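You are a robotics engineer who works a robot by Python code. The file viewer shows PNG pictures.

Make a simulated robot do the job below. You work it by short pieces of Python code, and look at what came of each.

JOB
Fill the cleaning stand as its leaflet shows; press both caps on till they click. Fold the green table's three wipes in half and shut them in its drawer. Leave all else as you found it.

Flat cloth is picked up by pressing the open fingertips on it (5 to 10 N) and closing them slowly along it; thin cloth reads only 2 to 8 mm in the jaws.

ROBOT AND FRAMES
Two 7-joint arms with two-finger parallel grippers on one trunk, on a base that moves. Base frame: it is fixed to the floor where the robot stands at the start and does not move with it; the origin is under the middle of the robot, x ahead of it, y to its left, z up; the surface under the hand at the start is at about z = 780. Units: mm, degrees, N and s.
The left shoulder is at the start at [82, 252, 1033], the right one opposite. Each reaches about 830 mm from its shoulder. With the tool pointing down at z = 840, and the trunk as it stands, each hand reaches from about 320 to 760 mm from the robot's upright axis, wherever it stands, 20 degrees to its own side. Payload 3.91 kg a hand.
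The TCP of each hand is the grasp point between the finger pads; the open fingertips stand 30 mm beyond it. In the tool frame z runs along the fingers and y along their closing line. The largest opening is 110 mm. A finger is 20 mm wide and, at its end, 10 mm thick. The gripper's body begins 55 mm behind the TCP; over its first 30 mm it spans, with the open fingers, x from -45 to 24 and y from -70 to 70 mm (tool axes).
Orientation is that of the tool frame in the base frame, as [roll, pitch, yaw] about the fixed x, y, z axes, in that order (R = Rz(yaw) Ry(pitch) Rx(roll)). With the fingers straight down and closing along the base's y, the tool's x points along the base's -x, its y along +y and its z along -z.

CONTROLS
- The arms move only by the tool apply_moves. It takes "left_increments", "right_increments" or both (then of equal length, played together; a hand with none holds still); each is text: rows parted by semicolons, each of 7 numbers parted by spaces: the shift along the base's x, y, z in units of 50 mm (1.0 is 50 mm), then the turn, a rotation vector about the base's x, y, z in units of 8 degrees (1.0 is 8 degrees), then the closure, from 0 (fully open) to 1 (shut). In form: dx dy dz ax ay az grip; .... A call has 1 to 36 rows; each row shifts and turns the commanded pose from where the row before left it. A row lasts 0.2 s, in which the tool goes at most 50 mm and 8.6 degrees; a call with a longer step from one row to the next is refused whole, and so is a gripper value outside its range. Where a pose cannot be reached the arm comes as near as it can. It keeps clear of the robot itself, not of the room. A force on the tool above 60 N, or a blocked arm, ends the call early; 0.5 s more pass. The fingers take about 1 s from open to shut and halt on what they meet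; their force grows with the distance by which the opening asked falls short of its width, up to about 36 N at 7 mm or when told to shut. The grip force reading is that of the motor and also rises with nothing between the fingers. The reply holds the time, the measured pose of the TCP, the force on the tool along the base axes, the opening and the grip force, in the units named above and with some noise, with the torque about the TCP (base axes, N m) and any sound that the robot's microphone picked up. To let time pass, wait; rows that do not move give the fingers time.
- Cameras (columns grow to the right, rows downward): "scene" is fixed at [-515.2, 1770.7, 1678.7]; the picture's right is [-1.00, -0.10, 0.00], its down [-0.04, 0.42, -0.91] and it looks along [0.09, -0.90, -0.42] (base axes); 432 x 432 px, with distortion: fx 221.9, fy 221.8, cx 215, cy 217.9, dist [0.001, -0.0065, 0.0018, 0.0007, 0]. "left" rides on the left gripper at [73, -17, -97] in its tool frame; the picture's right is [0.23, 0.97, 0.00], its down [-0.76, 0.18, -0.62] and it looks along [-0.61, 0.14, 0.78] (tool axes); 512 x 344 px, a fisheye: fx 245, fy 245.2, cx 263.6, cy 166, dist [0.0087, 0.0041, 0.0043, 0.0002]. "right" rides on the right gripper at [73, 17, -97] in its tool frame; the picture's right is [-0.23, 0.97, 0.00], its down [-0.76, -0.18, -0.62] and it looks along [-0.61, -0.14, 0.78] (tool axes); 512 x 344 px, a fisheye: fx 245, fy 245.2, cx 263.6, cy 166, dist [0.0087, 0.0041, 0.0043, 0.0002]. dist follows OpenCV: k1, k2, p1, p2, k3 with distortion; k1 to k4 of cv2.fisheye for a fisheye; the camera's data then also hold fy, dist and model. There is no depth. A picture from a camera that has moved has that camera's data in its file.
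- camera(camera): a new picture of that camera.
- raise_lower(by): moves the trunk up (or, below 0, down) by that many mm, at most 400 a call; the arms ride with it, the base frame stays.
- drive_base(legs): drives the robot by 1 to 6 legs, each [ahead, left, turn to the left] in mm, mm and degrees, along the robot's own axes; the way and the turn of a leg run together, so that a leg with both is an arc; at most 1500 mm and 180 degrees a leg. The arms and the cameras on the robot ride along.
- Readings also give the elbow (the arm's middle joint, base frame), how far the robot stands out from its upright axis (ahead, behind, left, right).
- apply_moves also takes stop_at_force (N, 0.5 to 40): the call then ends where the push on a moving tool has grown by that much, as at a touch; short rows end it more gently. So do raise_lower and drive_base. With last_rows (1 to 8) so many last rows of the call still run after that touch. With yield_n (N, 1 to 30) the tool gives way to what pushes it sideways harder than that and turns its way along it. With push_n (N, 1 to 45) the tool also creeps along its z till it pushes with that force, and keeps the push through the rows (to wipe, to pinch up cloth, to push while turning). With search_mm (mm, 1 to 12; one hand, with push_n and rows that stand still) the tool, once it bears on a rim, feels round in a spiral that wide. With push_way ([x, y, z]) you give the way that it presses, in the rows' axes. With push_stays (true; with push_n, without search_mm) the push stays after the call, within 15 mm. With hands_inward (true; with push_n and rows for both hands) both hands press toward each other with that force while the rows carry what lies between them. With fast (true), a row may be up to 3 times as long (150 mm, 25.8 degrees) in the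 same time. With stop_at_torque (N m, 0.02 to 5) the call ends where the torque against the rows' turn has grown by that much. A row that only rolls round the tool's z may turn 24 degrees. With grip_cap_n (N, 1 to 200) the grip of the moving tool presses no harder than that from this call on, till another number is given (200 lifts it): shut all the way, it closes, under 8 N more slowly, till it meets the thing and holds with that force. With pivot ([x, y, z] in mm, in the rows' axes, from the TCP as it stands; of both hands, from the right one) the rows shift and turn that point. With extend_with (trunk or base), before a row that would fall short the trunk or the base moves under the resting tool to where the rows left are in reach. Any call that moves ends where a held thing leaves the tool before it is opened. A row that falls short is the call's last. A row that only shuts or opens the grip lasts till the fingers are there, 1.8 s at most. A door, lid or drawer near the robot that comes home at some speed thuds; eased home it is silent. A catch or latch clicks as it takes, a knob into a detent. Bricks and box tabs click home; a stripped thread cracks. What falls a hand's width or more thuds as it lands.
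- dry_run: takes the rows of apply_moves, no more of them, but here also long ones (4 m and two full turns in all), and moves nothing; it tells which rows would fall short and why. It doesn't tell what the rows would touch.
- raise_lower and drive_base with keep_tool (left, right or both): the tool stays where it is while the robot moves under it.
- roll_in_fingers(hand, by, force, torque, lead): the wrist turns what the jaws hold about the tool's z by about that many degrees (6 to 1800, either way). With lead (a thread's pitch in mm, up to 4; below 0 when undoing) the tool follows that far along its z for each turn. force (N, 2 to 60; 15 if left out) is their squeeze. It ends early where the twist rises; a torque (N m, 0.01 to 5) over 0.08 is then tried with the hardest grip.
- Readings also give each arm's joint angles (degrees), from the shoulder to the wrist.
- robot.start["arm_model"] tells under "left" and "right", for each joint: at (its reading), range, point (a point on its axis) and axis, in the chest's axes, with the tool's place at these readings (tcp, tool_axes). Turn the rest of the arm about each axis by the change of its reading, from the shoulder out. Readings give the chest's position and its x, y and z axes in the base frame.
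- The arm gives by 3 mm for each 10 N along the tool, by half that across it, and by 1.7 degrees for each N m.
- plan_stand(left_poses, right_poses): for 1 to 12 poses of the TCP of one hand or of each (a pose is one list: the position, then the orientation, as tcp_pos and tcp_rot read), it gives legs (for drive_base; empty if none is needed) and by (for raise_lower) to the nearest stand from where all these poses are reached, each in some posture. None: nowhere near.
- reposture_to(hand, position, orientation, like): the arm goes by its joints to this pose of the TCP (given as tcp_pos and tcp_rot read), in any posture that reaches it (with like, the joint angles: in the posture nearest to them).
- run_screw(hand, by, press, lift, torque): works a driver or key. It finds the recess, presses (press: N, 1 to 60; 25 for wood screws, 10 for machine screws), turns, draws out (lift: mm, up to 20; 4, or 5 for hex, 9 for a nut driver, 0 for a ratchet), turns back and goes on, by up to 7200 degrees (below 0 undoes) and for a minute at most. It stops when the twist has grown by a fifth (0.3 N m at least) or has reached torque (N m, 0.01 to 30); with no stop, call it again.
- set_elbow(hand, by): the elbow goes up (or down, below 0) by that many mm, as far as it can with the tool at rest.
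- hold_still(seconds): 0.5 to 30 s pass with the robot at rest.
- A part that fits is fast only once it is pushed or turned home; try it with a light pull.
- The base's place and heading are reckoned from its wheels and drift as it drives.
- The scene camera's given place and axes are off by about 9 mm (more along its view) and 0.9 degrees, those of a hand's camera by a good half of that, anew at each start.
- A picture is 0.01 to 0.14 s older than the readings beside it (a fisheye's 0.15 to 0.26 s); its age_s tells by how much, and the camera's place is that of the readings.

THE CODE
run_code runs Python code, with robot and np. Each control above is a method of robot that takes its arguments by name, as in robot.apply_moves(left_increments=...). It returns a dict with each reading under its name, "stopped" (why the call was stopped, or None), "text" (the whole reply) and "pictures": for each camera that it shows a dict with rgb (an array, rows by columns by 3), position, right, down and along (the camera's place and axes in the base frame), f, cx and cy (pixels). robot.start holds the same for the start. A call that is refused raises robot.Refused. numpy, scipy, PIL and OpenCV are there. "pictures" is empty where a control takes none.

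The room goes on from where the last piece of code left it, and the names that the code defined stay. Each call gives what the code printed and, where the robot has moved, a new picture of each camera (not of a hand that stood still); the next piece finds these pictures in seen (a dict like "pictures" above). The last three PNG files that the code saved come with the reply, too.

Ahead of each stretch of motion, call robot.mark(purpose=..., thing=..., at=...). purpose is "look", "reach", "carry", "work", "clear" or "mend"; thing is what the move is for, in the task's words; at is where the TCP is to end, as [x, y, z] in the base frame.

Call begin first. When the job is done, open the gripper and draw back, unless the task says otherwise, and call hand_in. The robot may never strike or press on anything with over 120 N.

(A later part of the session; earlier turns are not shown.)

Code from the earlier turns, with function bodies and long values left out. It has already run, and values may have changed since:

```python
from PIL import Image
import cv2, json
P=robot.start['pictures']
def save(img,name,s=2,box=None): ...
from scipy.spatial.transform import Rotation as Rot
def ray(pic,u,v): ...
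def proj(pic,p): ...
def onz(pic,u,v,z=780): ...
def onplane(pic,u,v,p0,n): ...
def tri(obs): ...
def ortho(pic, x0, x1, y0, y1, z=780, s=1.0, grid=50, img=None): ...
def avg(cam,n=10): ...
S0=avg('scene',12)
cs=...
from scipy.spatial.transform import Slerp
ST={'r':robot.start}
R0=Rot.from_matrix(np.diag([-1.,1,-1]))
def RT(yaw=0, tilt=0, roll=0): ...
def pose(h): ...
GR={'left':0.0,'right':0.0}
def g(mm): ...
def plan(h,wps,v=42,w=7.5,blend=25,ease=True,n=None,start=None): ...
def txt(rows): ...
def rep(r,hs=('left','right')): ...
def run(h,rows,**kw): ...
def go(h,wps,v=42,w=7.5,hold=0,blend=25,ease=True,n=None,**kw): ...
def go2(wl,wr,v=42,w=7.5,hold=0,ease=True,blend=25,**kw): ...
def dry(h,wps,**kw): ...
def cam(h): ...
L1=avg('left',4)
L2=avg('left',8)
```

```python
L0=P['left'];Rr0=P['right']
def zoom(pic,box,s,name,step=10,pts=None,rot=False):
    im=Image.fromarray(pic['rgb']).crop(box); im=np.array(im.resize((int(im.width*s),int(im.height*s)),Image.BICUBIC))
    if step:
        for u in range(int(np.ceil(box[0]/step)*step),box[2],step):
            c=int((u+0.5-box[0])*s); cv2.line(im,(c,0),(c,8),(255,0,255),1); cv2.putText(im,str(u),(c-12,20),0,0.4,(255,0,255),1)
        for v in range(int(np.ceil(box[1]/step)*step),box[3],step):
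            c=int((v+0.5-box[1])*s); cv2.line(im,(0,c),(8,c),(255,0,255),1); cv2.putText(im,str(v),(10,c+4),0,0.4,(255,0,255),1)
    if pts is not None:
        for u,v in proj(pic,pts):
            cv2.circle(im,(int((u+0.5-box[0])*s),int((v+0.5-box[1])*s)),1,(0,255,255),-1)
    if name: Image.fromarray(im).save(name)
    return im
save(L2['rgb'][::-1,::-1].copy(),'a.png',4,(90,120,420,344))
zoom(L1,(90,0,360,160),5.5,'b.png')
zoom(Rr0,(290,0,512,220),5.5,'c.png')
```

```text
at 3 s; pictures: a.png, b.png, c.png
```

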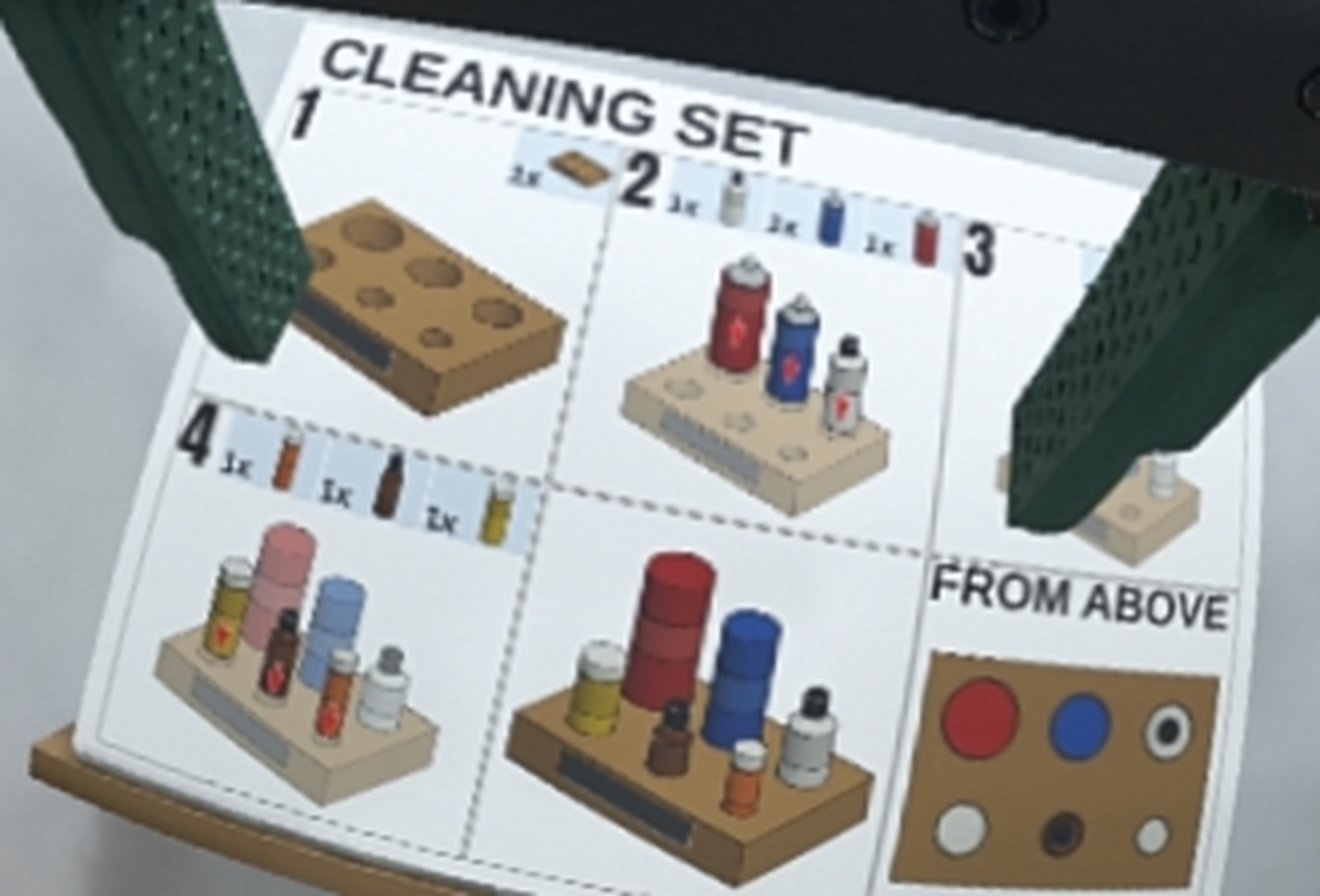

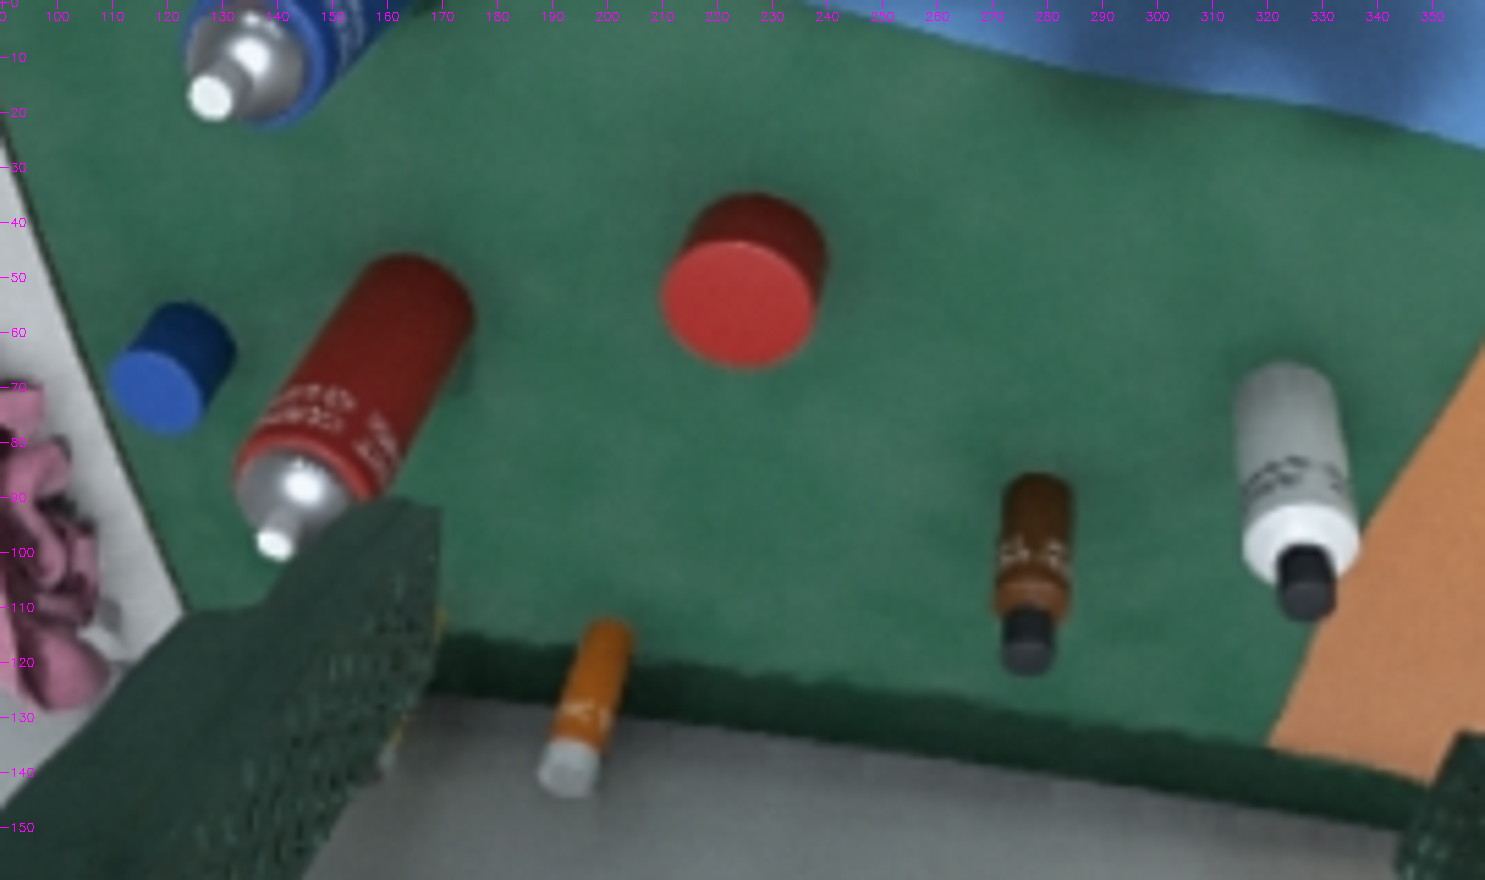

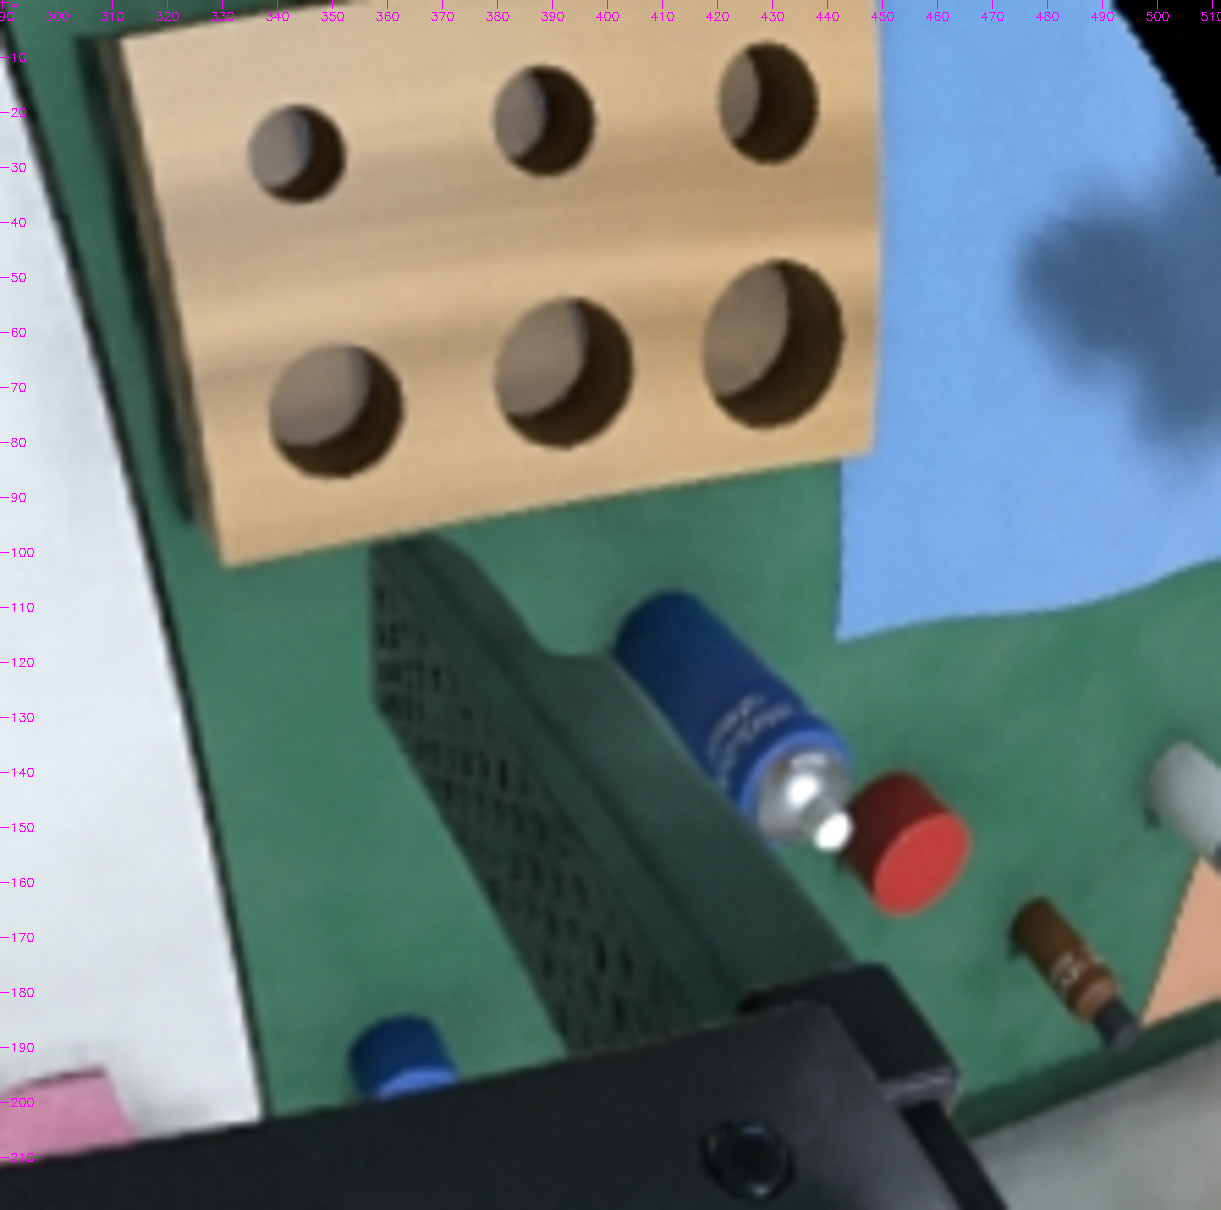

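```python
def zp(box,s): return lambda x,y:(box[0]+x/s-0.5,box[1]+y/s-0.5)
a=zp((90,0),5.5);b=zp((290,0),5.5);c=zp((0,0),2.5);d=zp((0,0),2.6)
print('hole red',tri([(Rr0,*b(773,343)),(L0,*c(291,126))]))
print('hole blue',tri([(Rr0,*b(564,372)),(L0,*c(195,126))]))
print('hole white',tri([(Rr0,*b(336,410)),(L0,*c(119,128))]))
print('hole orange',tri([(Rr0,*b(297,153)),(L0,*c(108,20))]))
print('stand corner FL',tri([(Rr0,*b(873,453)),(L0,*c(352,195))]))
print('stand corner FR',tri([(Rr0,*b(223,568)),(L0,*c(93,184))]))
print('red cap top',tri([(Rr0,*b(919,862)),(L1,*a(738,304)),(L0,*c(465,445))]))
print('blue nozzle',tri([(Rr0,*b(832,830)),(L1,*a(210,97))]))
print('brown top',tri([(Rr0,*b(1124,1032)),(L1,*a(1028,657))]))
print('orange cloth corner',tri([(Rr0,*b(1201,858)),(L1,*d(960,114)),(L0,*c(812,395))]))
print('orange cloth far corner',tri([(Rr0,*b(1140,1026)),(L1,*a(1268,747))]))
for nm,pt in dict(redcan=(412,305),bluecap=(190,345),redcap=(758,255),white=(1287,400),brown=(1039,497),orange=(609,638)).items():
    print(nm,onz(L1,*a(*pt),780).round())
print('wall base',onz(L1,*a(480,700),780),onz(L1,*a(1300,815),780))
print(L1['position'],L2['position'])
```

```text
hole red (array([459.7, 185.3, 821.9]), array([2.6, 2.6]))
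hole blue (array([462.7, 121.2, 821.9]), array([2.8, 2.8]))
hole white (array([465.3,  59.7, 821.7]), array([3.2, 3.2]))
hole orange (array([402.3,  56.8, 821. ]), array([3., 3.]))
stand corner FL (array([492.7, 222.4, 823.8]), array([2.6, 2.6]))
stand corner FR (array([502. ,  27.4, 821.6]), array([3.7, 3.7]))
red cap top (array([658.7, 289.9, 812.9]), array([2.1, 2.2, 4.2]))
blue nozzle (array([569.2, 177.7, 888.2]), array([1.1, 1.1]))
brown top (array([730.5, 396.5, 863.1]), array([0.4, 0.4]))
orange cloth corner (array([613.3, 486.3, 804.3]), array([78.9, 37.9, 41.3]))
orange cloth far corner (array([828.1, 520.9, 794.1]), array([1.1, 1.1]))
redcan [705. 176. 780.]
bluecap [734.  84. 780.]
redcap [665. 290. 780.]
white [672. 463. 780.]
brown [740. 398. 780.]
orange [863. 248. 780.]
wall base [922.89805004 187.29695982 780.        ] [888.5633431  563.42789035 780.        ]
[ 426.7  331.2 1133.9] [ 468.9  332.5 1251.4]
at 3 s; pictures: none, as the robot has not moved
```

```python
NOM={'left':dict(p=np.array([73.,-17,-97])),'right':dict(p=np.array([73.,17,-97]))}
for h in ('left','right'):
    p=np.array(robot.start[h+'_tcp_pos']);R=Rot.from_euler('xyz',robot.start[h+'_tcp_rot'],degrees=True)
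    pic=P[h]
    A=R.inv().apply(np.array([pic['right'],pic['down'],pic['along']])); pp=R.inv().apply(pic['position']-p)
    NOM[h]=dict(p=pp,A=A); print(h,pp,A.round(4))
def toolpic(h,pic):
    q=dict(pic); q['position']=NOM[h]['p']; q['right'],q['down'],q['along']=NOM[h]['A']; return q
pts=[[x,y,z] for x in (-10,10) for y in (-55,55) for z in np.arange(30,-50,-5)]+[[x,y,30] for x in (-10,10) for y in (-65,65)]
tl=toolpic('left',L2); 
im1=zoom(tl,(70,80,190,200),6,None,pts=pts);im2=zoom(tl,(330,120,450,240),6,None,pts=pts)
tr=toolpic('right',avg('right',6))
im3=zoom(tr,(90,120,210,240),6,None,pts=pts);im4=zoom(tr,(340,85,460,205),6,None,pts=pts)
Image.fromarray(np.vstack([np.hstack([im1,im2]),np.hstack([im3,im4])])).save('a.png')
```

```text
left [ 72.90310925 -18.34422851 -98.04104213] [[ 0.2276  0.9737  0.001 ]
 [-0.7603  0.1784 -0.6244]
 [-0.6082  0.1413  0.781 ]]
right [ 72.34640948  18.37726625 -97.74805942] [[-0.2271  0.9738  0.0011]
 [-0.7601 -0.1765 -0.6254]
 [-0.6088 -0.1429  0.7804]]
at 3 s; pictures: a.png
```

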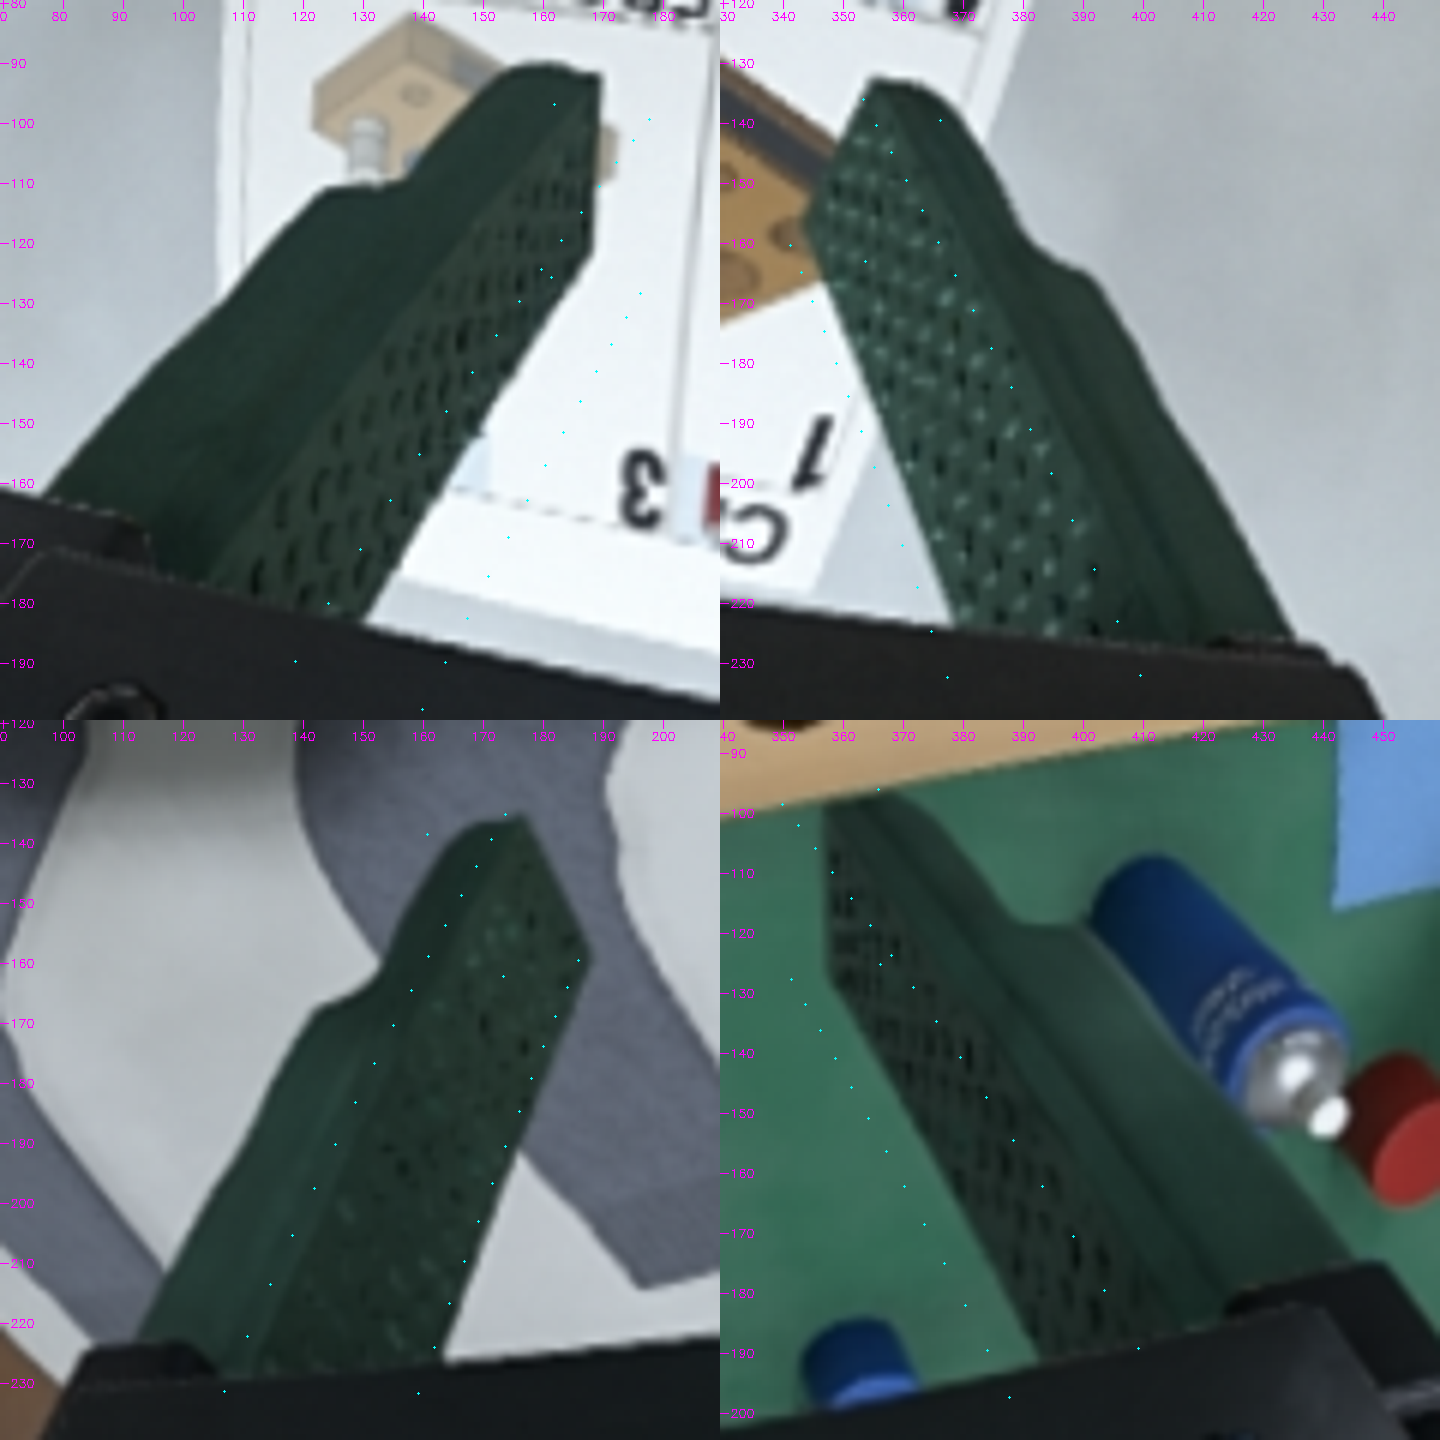

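```python
from scipy.optimize import least_squares
CAL={'left':np.zeros(6),'right':np.zeros(6)}
def fix(pic,h,c=None):
    c=CAL[h] if c is None else c
    A=np.array([pic['right'],pic['down'],pic['along']])
    q=dict(pic); q['position']=pic['position']+c[:3]@A
    B=Rot.from_rotvec(np.radians(c[3:])).as_matrix().T@A
    q['right'],q['down'],q['along']=B; return q
# nominal mount from several readings
for nm,pic,pp,rr in (('L0',L0,robot.start['left_tcp_pos'],robot.start['left_tcp_rot']),('L1',L1,[530.7,349.8,1070.3],[179.9,21.9,-179.8]),('L2',L2,[589.0,350.3,1269.8],[179.7,62.2,179.5])):
    R=Rot.from_euler('xyz',rr,degrees=True); print(nm,R.inv().apply(pic['position']-np.array(pp)).round(1),R.inv().apply(pic['along']).round(4))
for i in range(3):
    r=robot.camera(camera='left'); pic=r['pictures']['left']
    if 'left_tcp_rot' in r:
        R=Rot.from_euler('xyz',r['left_tcp_rot'],degrees=True); print(r['left_tcp_pos'],R.inv().apply(pic['position']-np.array(r['left_tcp_pos'])).round(1),pic['position'])
    else: print(r.keys(),pic['position'])
```

```text
L0 [ 72.9 -18.3 -98. ] [-0.6082  0.1413  0.781 ]
L1 [ 72.8 -18.1 -97.9] [-0.6089  0.1403  0.7808]
L2 [ 72.2 -18.3 -97.6] [-0.6077  0.1432  0.781 ]
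dict_keys(['stopped', 'text', 'taken', 'pictures']) [ 468.9  332.5 1251.4]
dict_keys(['stopped', 'text', 'taken', 'pictures']) [ 468.9  332.5 1251.4]
dict_keys(['stopped', 'text', 'taken', 'pictures']) [ 468.9  332.5 1251.4]
at 3 s; pictures: none, as the robot has not moved
```

```python
NOM['left']['p']=np.array([72.7,-18.2,-97.85]); NOM['right']['p']=np.array([72.7,18.2,-97.85])
FO={'left':[((10,-55,30),(169.7,91.3)),((-10,-55,30),(168.2,121.5)),((10,55,30),(354.6,132.2)),((-10,55,30),(343.2,156.5))],
    'right':[((10,-55,30),(176.6,134.7)),((-10,-55,30),(188.0,158.7)),((10,55,30),(356.2,97.0)),((-10,55,30),(357.0,127.8))]}
FE={'left':[((-10,-55),(129.6,183.5)),((-10,55),(368.0,223.5))],'right':[((-10,-55),(163.0,226.2)),((-10,55),(392.6,191.0))]}
PICS={'L0':(L0,'left'),'L1':(L1,'left'),'L2':(L2,'left'),'R0':(Rr0,'right')}
OBS={'h_red':[('R0',b(773,343)),('L0',c(291,126))],'h_blue':[('R0',b(564,372)),('L0',c(195,126))],'h_white':[('R0',b(336,410)),('L0',c(119,128))],
 'h_orange':[('R0',b(297,153)),('L0',c(108,20))],'cFL':[('R0',b(873,453)),('L0',c(352,195))],'cFR':[('R0',b(223,568)),('L0',c(93,184))],
 'redcap':[('R0',b(919,862)),('L1',a(738,304)),('L0',c(465,445))],'bluenoz':[('R0',b(832,830)),('L1',a(210,97))],'browntop':[('R0',b(1124,1032)),('L1',a(1028,657))],
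 't_or1':[('L1',d(960,114)),('L0',c(812,395))],'t_or2':[('R0',b(1140,1026)),('L1',a(1268,747))],'t_bl':[('L1',d(948,74)),('L0',c(799,361))],'t_ye':[('L1',d(982,78)),('L0',c(831,361))],
 't_ye2':[('L1',d(1243,197)),('L0',c(1099,410))],'t_or3':[('L1',d(1217,221)),('L0',c(1078,436))]}
ZT=780
def BA(verbose=True):
    names=list(OBS); pk=list(PICS)
    x0=[*CAL['left'],*CAL['right'],0,0]+[0]*(6*len(pk))
    for n in names: x0+=list(tri([(fix(*PICS[k]),*uv) for k,uv in OBS[n]])[0])
    o=14+6*len(pk)
    def res(x):
        C={'left':x[:6],'right':x[6:12]}; out=[]
        for h in C:
            out+=list(C[h]/np.array([2.5,2.5,4,.35,.35,.35]))
            tp=fix(toolpic(h,PICS['L0' if h=='left' else 'R0'][0]),h,C[h])
            for p,uv in FO[h]:
                p=np.array(p,float); p[1]+=np.sign(p[1])*x[12]; p[2]+=x[13]
                out+=list((proj(tp,p)[0]-uv)/0.6)
            for (px,py),uv in FE[h]:
                py=py+np.sign(py)*x[12]
                dd=ray(tp,*uv); n=np.cross(dd,[0,0,1]); n/=np.linalg.norm(n)
                out.append((np.array([px,py,0])-tp['position'])@n/0.4)
        out+=[x[12]/1.0,x[13]/0.7]
        FP={}
        for i,k in enumerate(pk):
            e=x[14+6*i:20+6*i]; FP[k]=fix(fix(PICS[k][0],PICS[k][1],C[PICS[k][1]]),None,e)
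            out+=list(e/np.array([1.2,1.2,1.2,.12,.12,.12])/(2 if PICS[k][1]=='right' else 1))
        for i,n in enumerate(names):
            p=x[o+3*i:o+3*i+3]
            for k,uv in OBS[n]: out+=list((proj(FP[k],p)[0]-uv)/0.5)
            if n.startswith('t_'): out.append((p[2]-ZT-1)/3)
        return np.array(out)
    s=least_squares(res,np.array(x0,float)); x=s.x
    CAL['left']=x[:6];CAL['right']=x[6:12]
    W={n:x[o+3*i:o+3*i+3] for i,n in enumerate(names)}
    if verbose:
        print('cost',2*s.cost,len(s.fun),'max',np.abs(s.fun).max()); print(x[:6].round(2),x[6:12].round(2),x[12:14].round(2))
        for i,k in enumerate(pk): print(k,x[14+6*i:20+6*i].round(2))
        for n in names: print(n,W[n].round(1))
    return W
W=BA()
```

```text
cost 32.42404901407007 126 max 1.711255855941379
[ 2.12  3.37  5.03  0.22 -0.01 -0.4 ] [-1.54  0.69 -0.32 -0.05 -0.31 -0.11] [ 1.42 -0.06]
L0 [-0.12  1.26 -0.08 -0.1  -0.05 -0.06]
L1 [ 0.38 -0.84 -0.72  0.11  0.04  0.03]
L2 [-0. -0. -0. -0. -0.  0.]
R0 [-0.69 -0.51  1.89 -0.04 -0.09  0.1 ]
h_red [465.6 184.1 815.3]
h_blue [468.7 118.9 815.8]
h_white [471.3  56.4 816. ]
h_orange [407.1  53.3 816.2]
cFL [499.4 222.1 816.7]
cFR [509.1  23.6 815.6]
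redcap [668.5 291.3 804.2]
bluenoz [575.4 176.6 882.1]
browntop [742.  401.  853.4]
t_or1 [587.6 509.4 781.6]
t_or2 [843.2 529.2 780.7]
t_bl [565.5 490.5 780.5]
t_ye [559.  510.5 781.5]
t_ye2 [539.7 749.8 781.3]
t_or3 [568.8 748.2 780.5]
at 3 s; pictures: none, as the robot has not moved
```

```python
def circ(c,r,n=60):
    t=np.linspace(0,2*np.pi,n,endpoint=False); return np.stack([c[0]+r*np.cos(t),c[1]+r*np.sin(t),np.full(n,c[2])],1)
def cylfit(pic,side1,side2,bottom,zb=780):
    # two points on each silhouette line and the lowest (near) point of the foot -> centre, radius
    o=pic['position']; az=[]
    for s in (side1,side2):
        az.append(np.mean([np.arctan2(*ray(pic,*p)[1::-1]) for p in s]))
    am=np.mean(az); ha=abs(az[0]-az[1])/2
    q=onz(pic,*bottom,zb); dn=np.hypot(*(q-o)[:2]); D=dn/(1-np.sin(ha))
    return np.array([o[0]+D*np.cos(am),o[1]+D*np.sin(am)]),2*D*np.sin(ha)
def height(pic,uv,xy):
    d=ray(pic,*uv);o=pic['position']; t=((np.array(xy)-o[:2])@d[:2])/(d[:2]@d[:2]); return o[2]+t*d[2]
F1=fix(L1,'left');F0=fix(L0,'left');FR=fix(Rr0,'right');F2=fix(L2,'left')
data=dict(redcan=([(356,275),(250,440)],[(470,338),(385,490)],(428,258),(274,544)),
 bluecap=([(158,314),(115,368)],[(232,365),(198,415)],(204,307),(154,392)),
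 redcap=([(692,228),(666,282)],[(828,268),(813,318)],(768,193),(738,304)),
 white=([(1236,415),(1244,540)],[(1338,400),(1359,535)],(1284,361),(1307,597)),
 brown=([(1003,500),(993,595)],[(1075,505),(1069,600)],(1042,473),(1028,657)),
 orange=([(585,635),(555,725)],[(633,648),(605,742)],(614,619),(566,777)))
for k,(s1,s2,bt,top) in data.items():
    xy,D=cylfit(F1,[a(*p) for p in s1],[a(*p) for p in s2],a(*bt))
    print(k,xy.round(1),'dia %.1f'%D,'top %.1f'%height(F1,a(*top),xy))
    if k=='redcan': print('  shoulder',height(F1,a(305,478),xy))
    if k=='white': print('  shoulder',height(F1,a(1301,545),xy))
    if k=='brown': print('  shoulder',height(F1,a(1031,603),xy))
xy,D=cylfit(FR,[b(620,660),b(735,810)],[b(708,603),b(843,745)],b(644,600)); print('blue',xy,D,height(FR,b(832,830),xy),height(FR,b(790,785),xy))
im=ortho(FR,340,540,0,250,z=816,s=4,grid=50);Image.fromarray(im).save('a.png')
e=zp((0,0),3)
print('shelf corner',tri([(F2,*e(1243,92)),(S0,41.5,213.5)]))
print('leaflet TL',tri([(F2,*e(1040,655)),(S0,16.1,168.0)]))
print([onplane(F2,*e(1243,92),[x,0,0],[1,0,0]).round() for x in (700,725,750,775)])
```

```text
redcan [712.2 177.3] dia 44.6 top 893.4
  shoulder 866.8419540504483
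bluecap [738.3  87.6] dia 34.8 top 810.1
redcap [669.1 292. ] dia 43.8 top 808.5
white [676.5 464.7] dia 33.5 top 868.7
  shoulder 847.5663457006001
brown [744.9 400.4] dia 24.9 top 853.9
  shoulder 830.4706480302217
orange [865.3 251.4] dia 20.8 top 852.8
blue [573.3330446  178.90647151] 35.099028016693445 884.0245244135314 861.8564433591799
shelf corner (array([ 753.3,  544.4, 1080.7]), array([9.3, 9.3]))
leaflet TL (array([ 827.5,  542. , 1383.6]), array([5.3, 5.3]))
[array([ 700.,  507., 1105.]), array([ 725.,  526., 1088.]), array([ 750.,  544., 1072.]), array([ 775.,  563., 1055.])]
at 3 s; pictures: a.png
```

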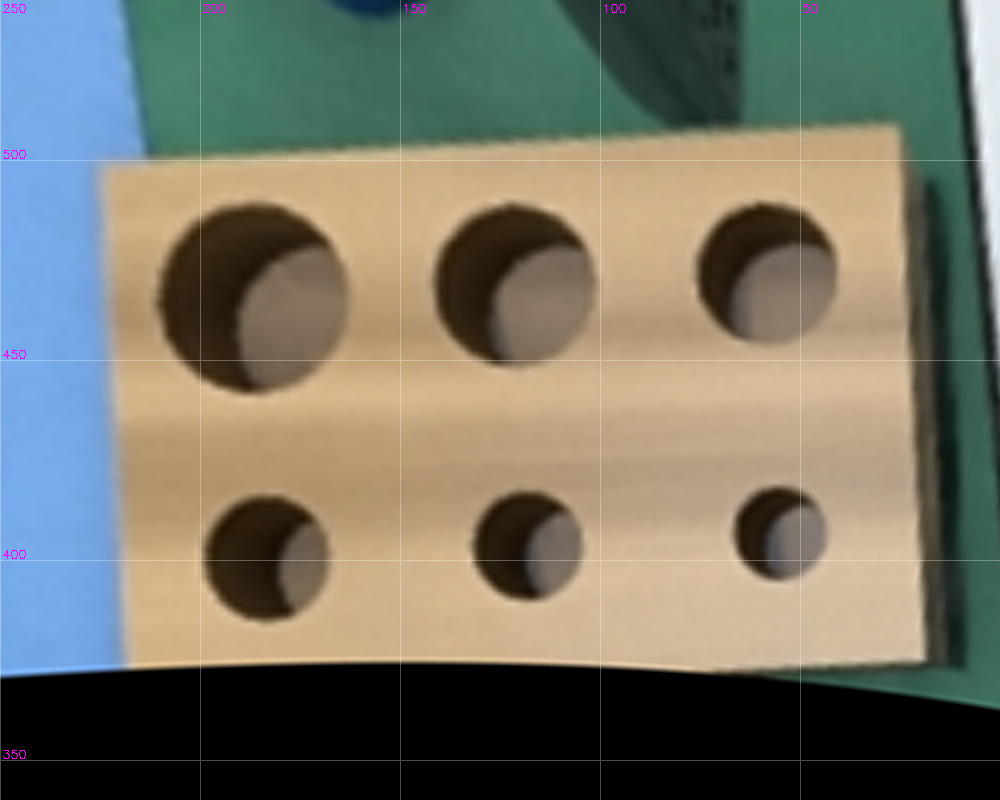

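```python
def tcp_at(G,R,gz=0): return np.array(G,float)-gz*R.apply([0,0,1])
def back(p,R,d): return np.array(p,float)-d*R.apply([0,0,1])
Rp=RT(10,30);Rh=RT(-40,30)
dry('left',[([630,457,920],Rp),([676,465,846],Rp),([640,450,900],Rp),([500,300,920],RT(-15,30)),([471,56,900],Rh),([471,56,850],Rh)])
dry('left',[([573,179,920],RT(-20,30)),([573,179,850],RT(-20,30)),([712,177,858],RT(-15,30)),([728,90,813],RT(-20,30))])
dry('left',[([650,250,900],RT(0,55)),([855,251,828],RT(0,55)),([850,160,828],RT(-10,55))])
dry('left',[([500,250,950],RT(-35,55)),([400,60,834],RT(-35,55)),([395,185,834],RT(-30,55))])
dry('right',[([425,-120,1000],RT(75,18))])
```

```text
left 26 every row is in reach
left 18 every row is in reach
left 18 every row is in reach
left 19 left hand would fall short: row 12, 13, 14, 15, 16 (row 12: joint 4 at its end (1 is at the shoulder); short by 21.0 mm and 0.0 degrees; the last pose is in reach with the trunk moved by 100.0 mm; with extend_with the robot looks for a place from which the rows are in reach)
right 12 every row is in reach
at 3 s; pictures: scene
```

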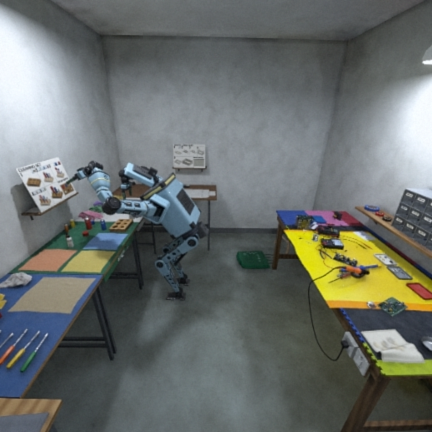

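```python
Rp=RT(10,30)
Gw=np.array([676.5,464.7,840])
pre=back(tcp_at(Gw,Rp,8),Rp,75)
print(pre)
robot.mark(purpose='reach',thing='white bottle',at=list(tcp_at(Gw,Rp,8).round()))
r=go2([([600,420,1020],RT(6,40),g(90)),(pre,Rp,g(70))],[([425,-120,1000],RT(75,18))])
L3=avg('left',4);R1=avg('right',4)
F3=fix(L3,'left')
zoom(F3,(120,0,400,220),5,'a.png',pts=np.vstack([circ([676.5,464.7,780],16.7),circ([676.5,464.7,847],16.7),circ([676.5,464.7,869],8),circ([744.9,400.4,780],12.5),circ([744.9,400.4,854],8)]))
save(R1['rgb'],'b.png',2.5)
```

```text
[635.63047825 457.49360063 911.88010851]
t=6.1 stopped: None | left joints allow a turn about the tool's z of: [210.0, -140.0] right joints allow a turn about the tool's z of: [350.0, 0.0]
  left [636.4, 456.8, 911.4] [-180.0, 29.7, -170.0] F [1.5, -0.3, 1.7] M [0.02, 0.29, 0.04] gap 70.0 gf 0.0 elb [253.0, 539.0, 1040.0] J [125.7, 64.2, -84.8, 88.5, 73.6, -72.2, 35.9]
  right [424.9, -119.8, 1000.9] [179.8, 18.1, -105.2] F [-0.3, -0.1, 0.3] M [0.01, -0.03, -0.01] gap 110.0 gf 0.0 elb [346.1, -455.0, 1062.1] J [127.7, 42.1, -65.7, 121.0, -75.2, 93.2, -172.6]
at 6 s; pictures: scene, right, left, a.png, b.png
```

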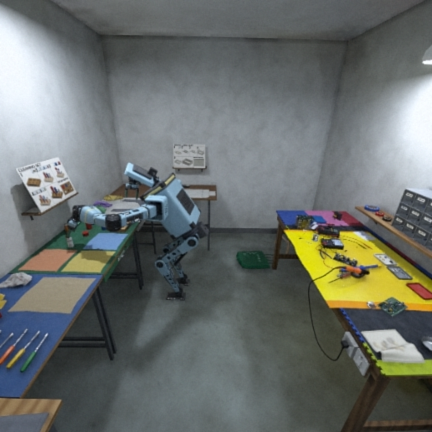

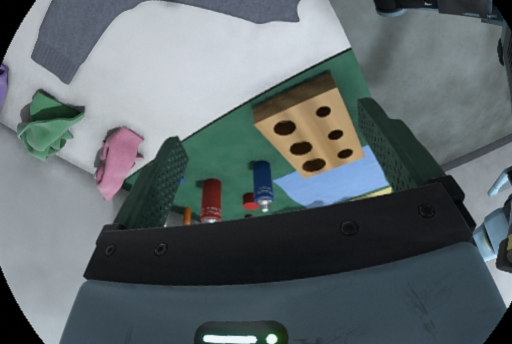

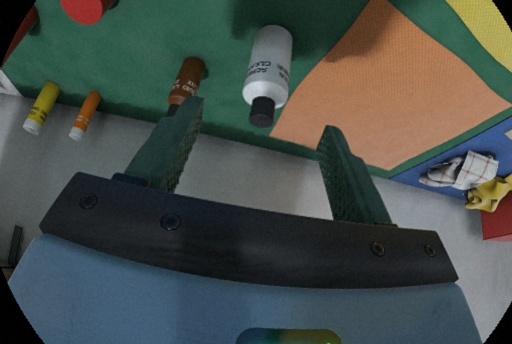

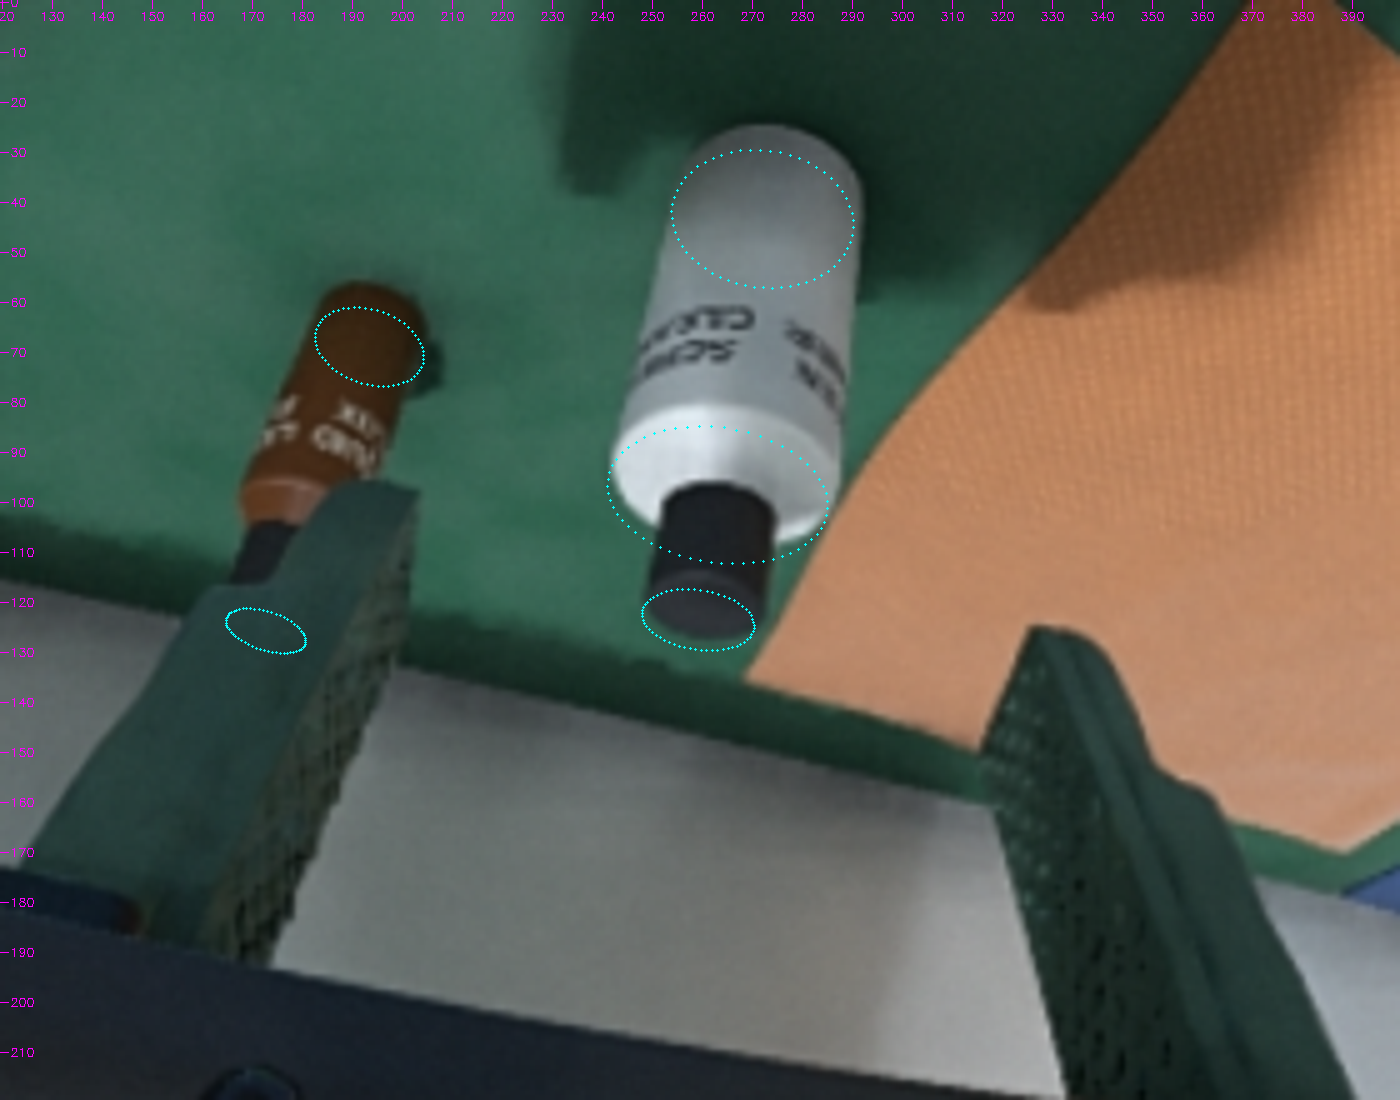

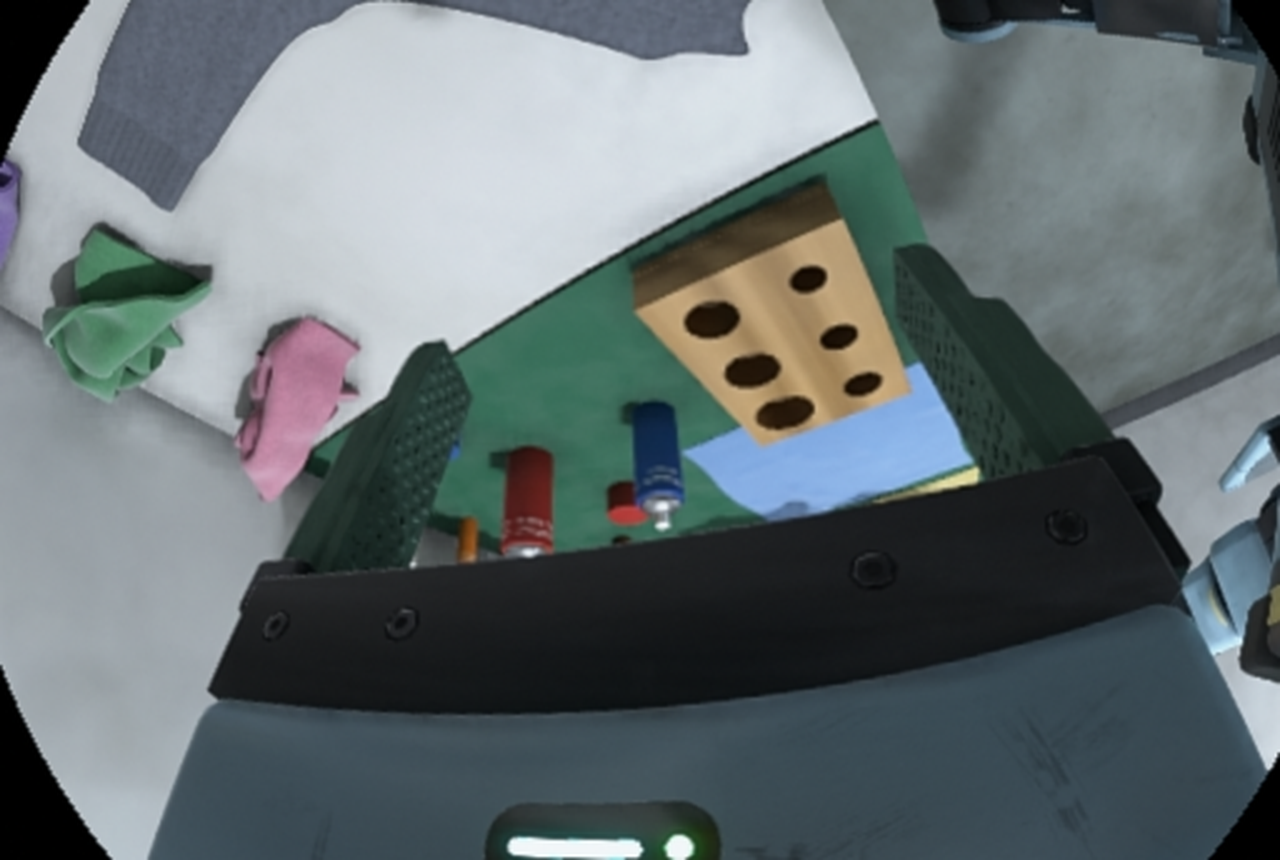

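```python
zoom(F3,(0,0,160,150),7,'a.png')
zoom(R1,(230,50,390,220),7,'b.png')
zoom(F3,(330,0,512,200),6,'c.png')
```

```text
at 6 s; pictures: a.png, b.png, c.png
```

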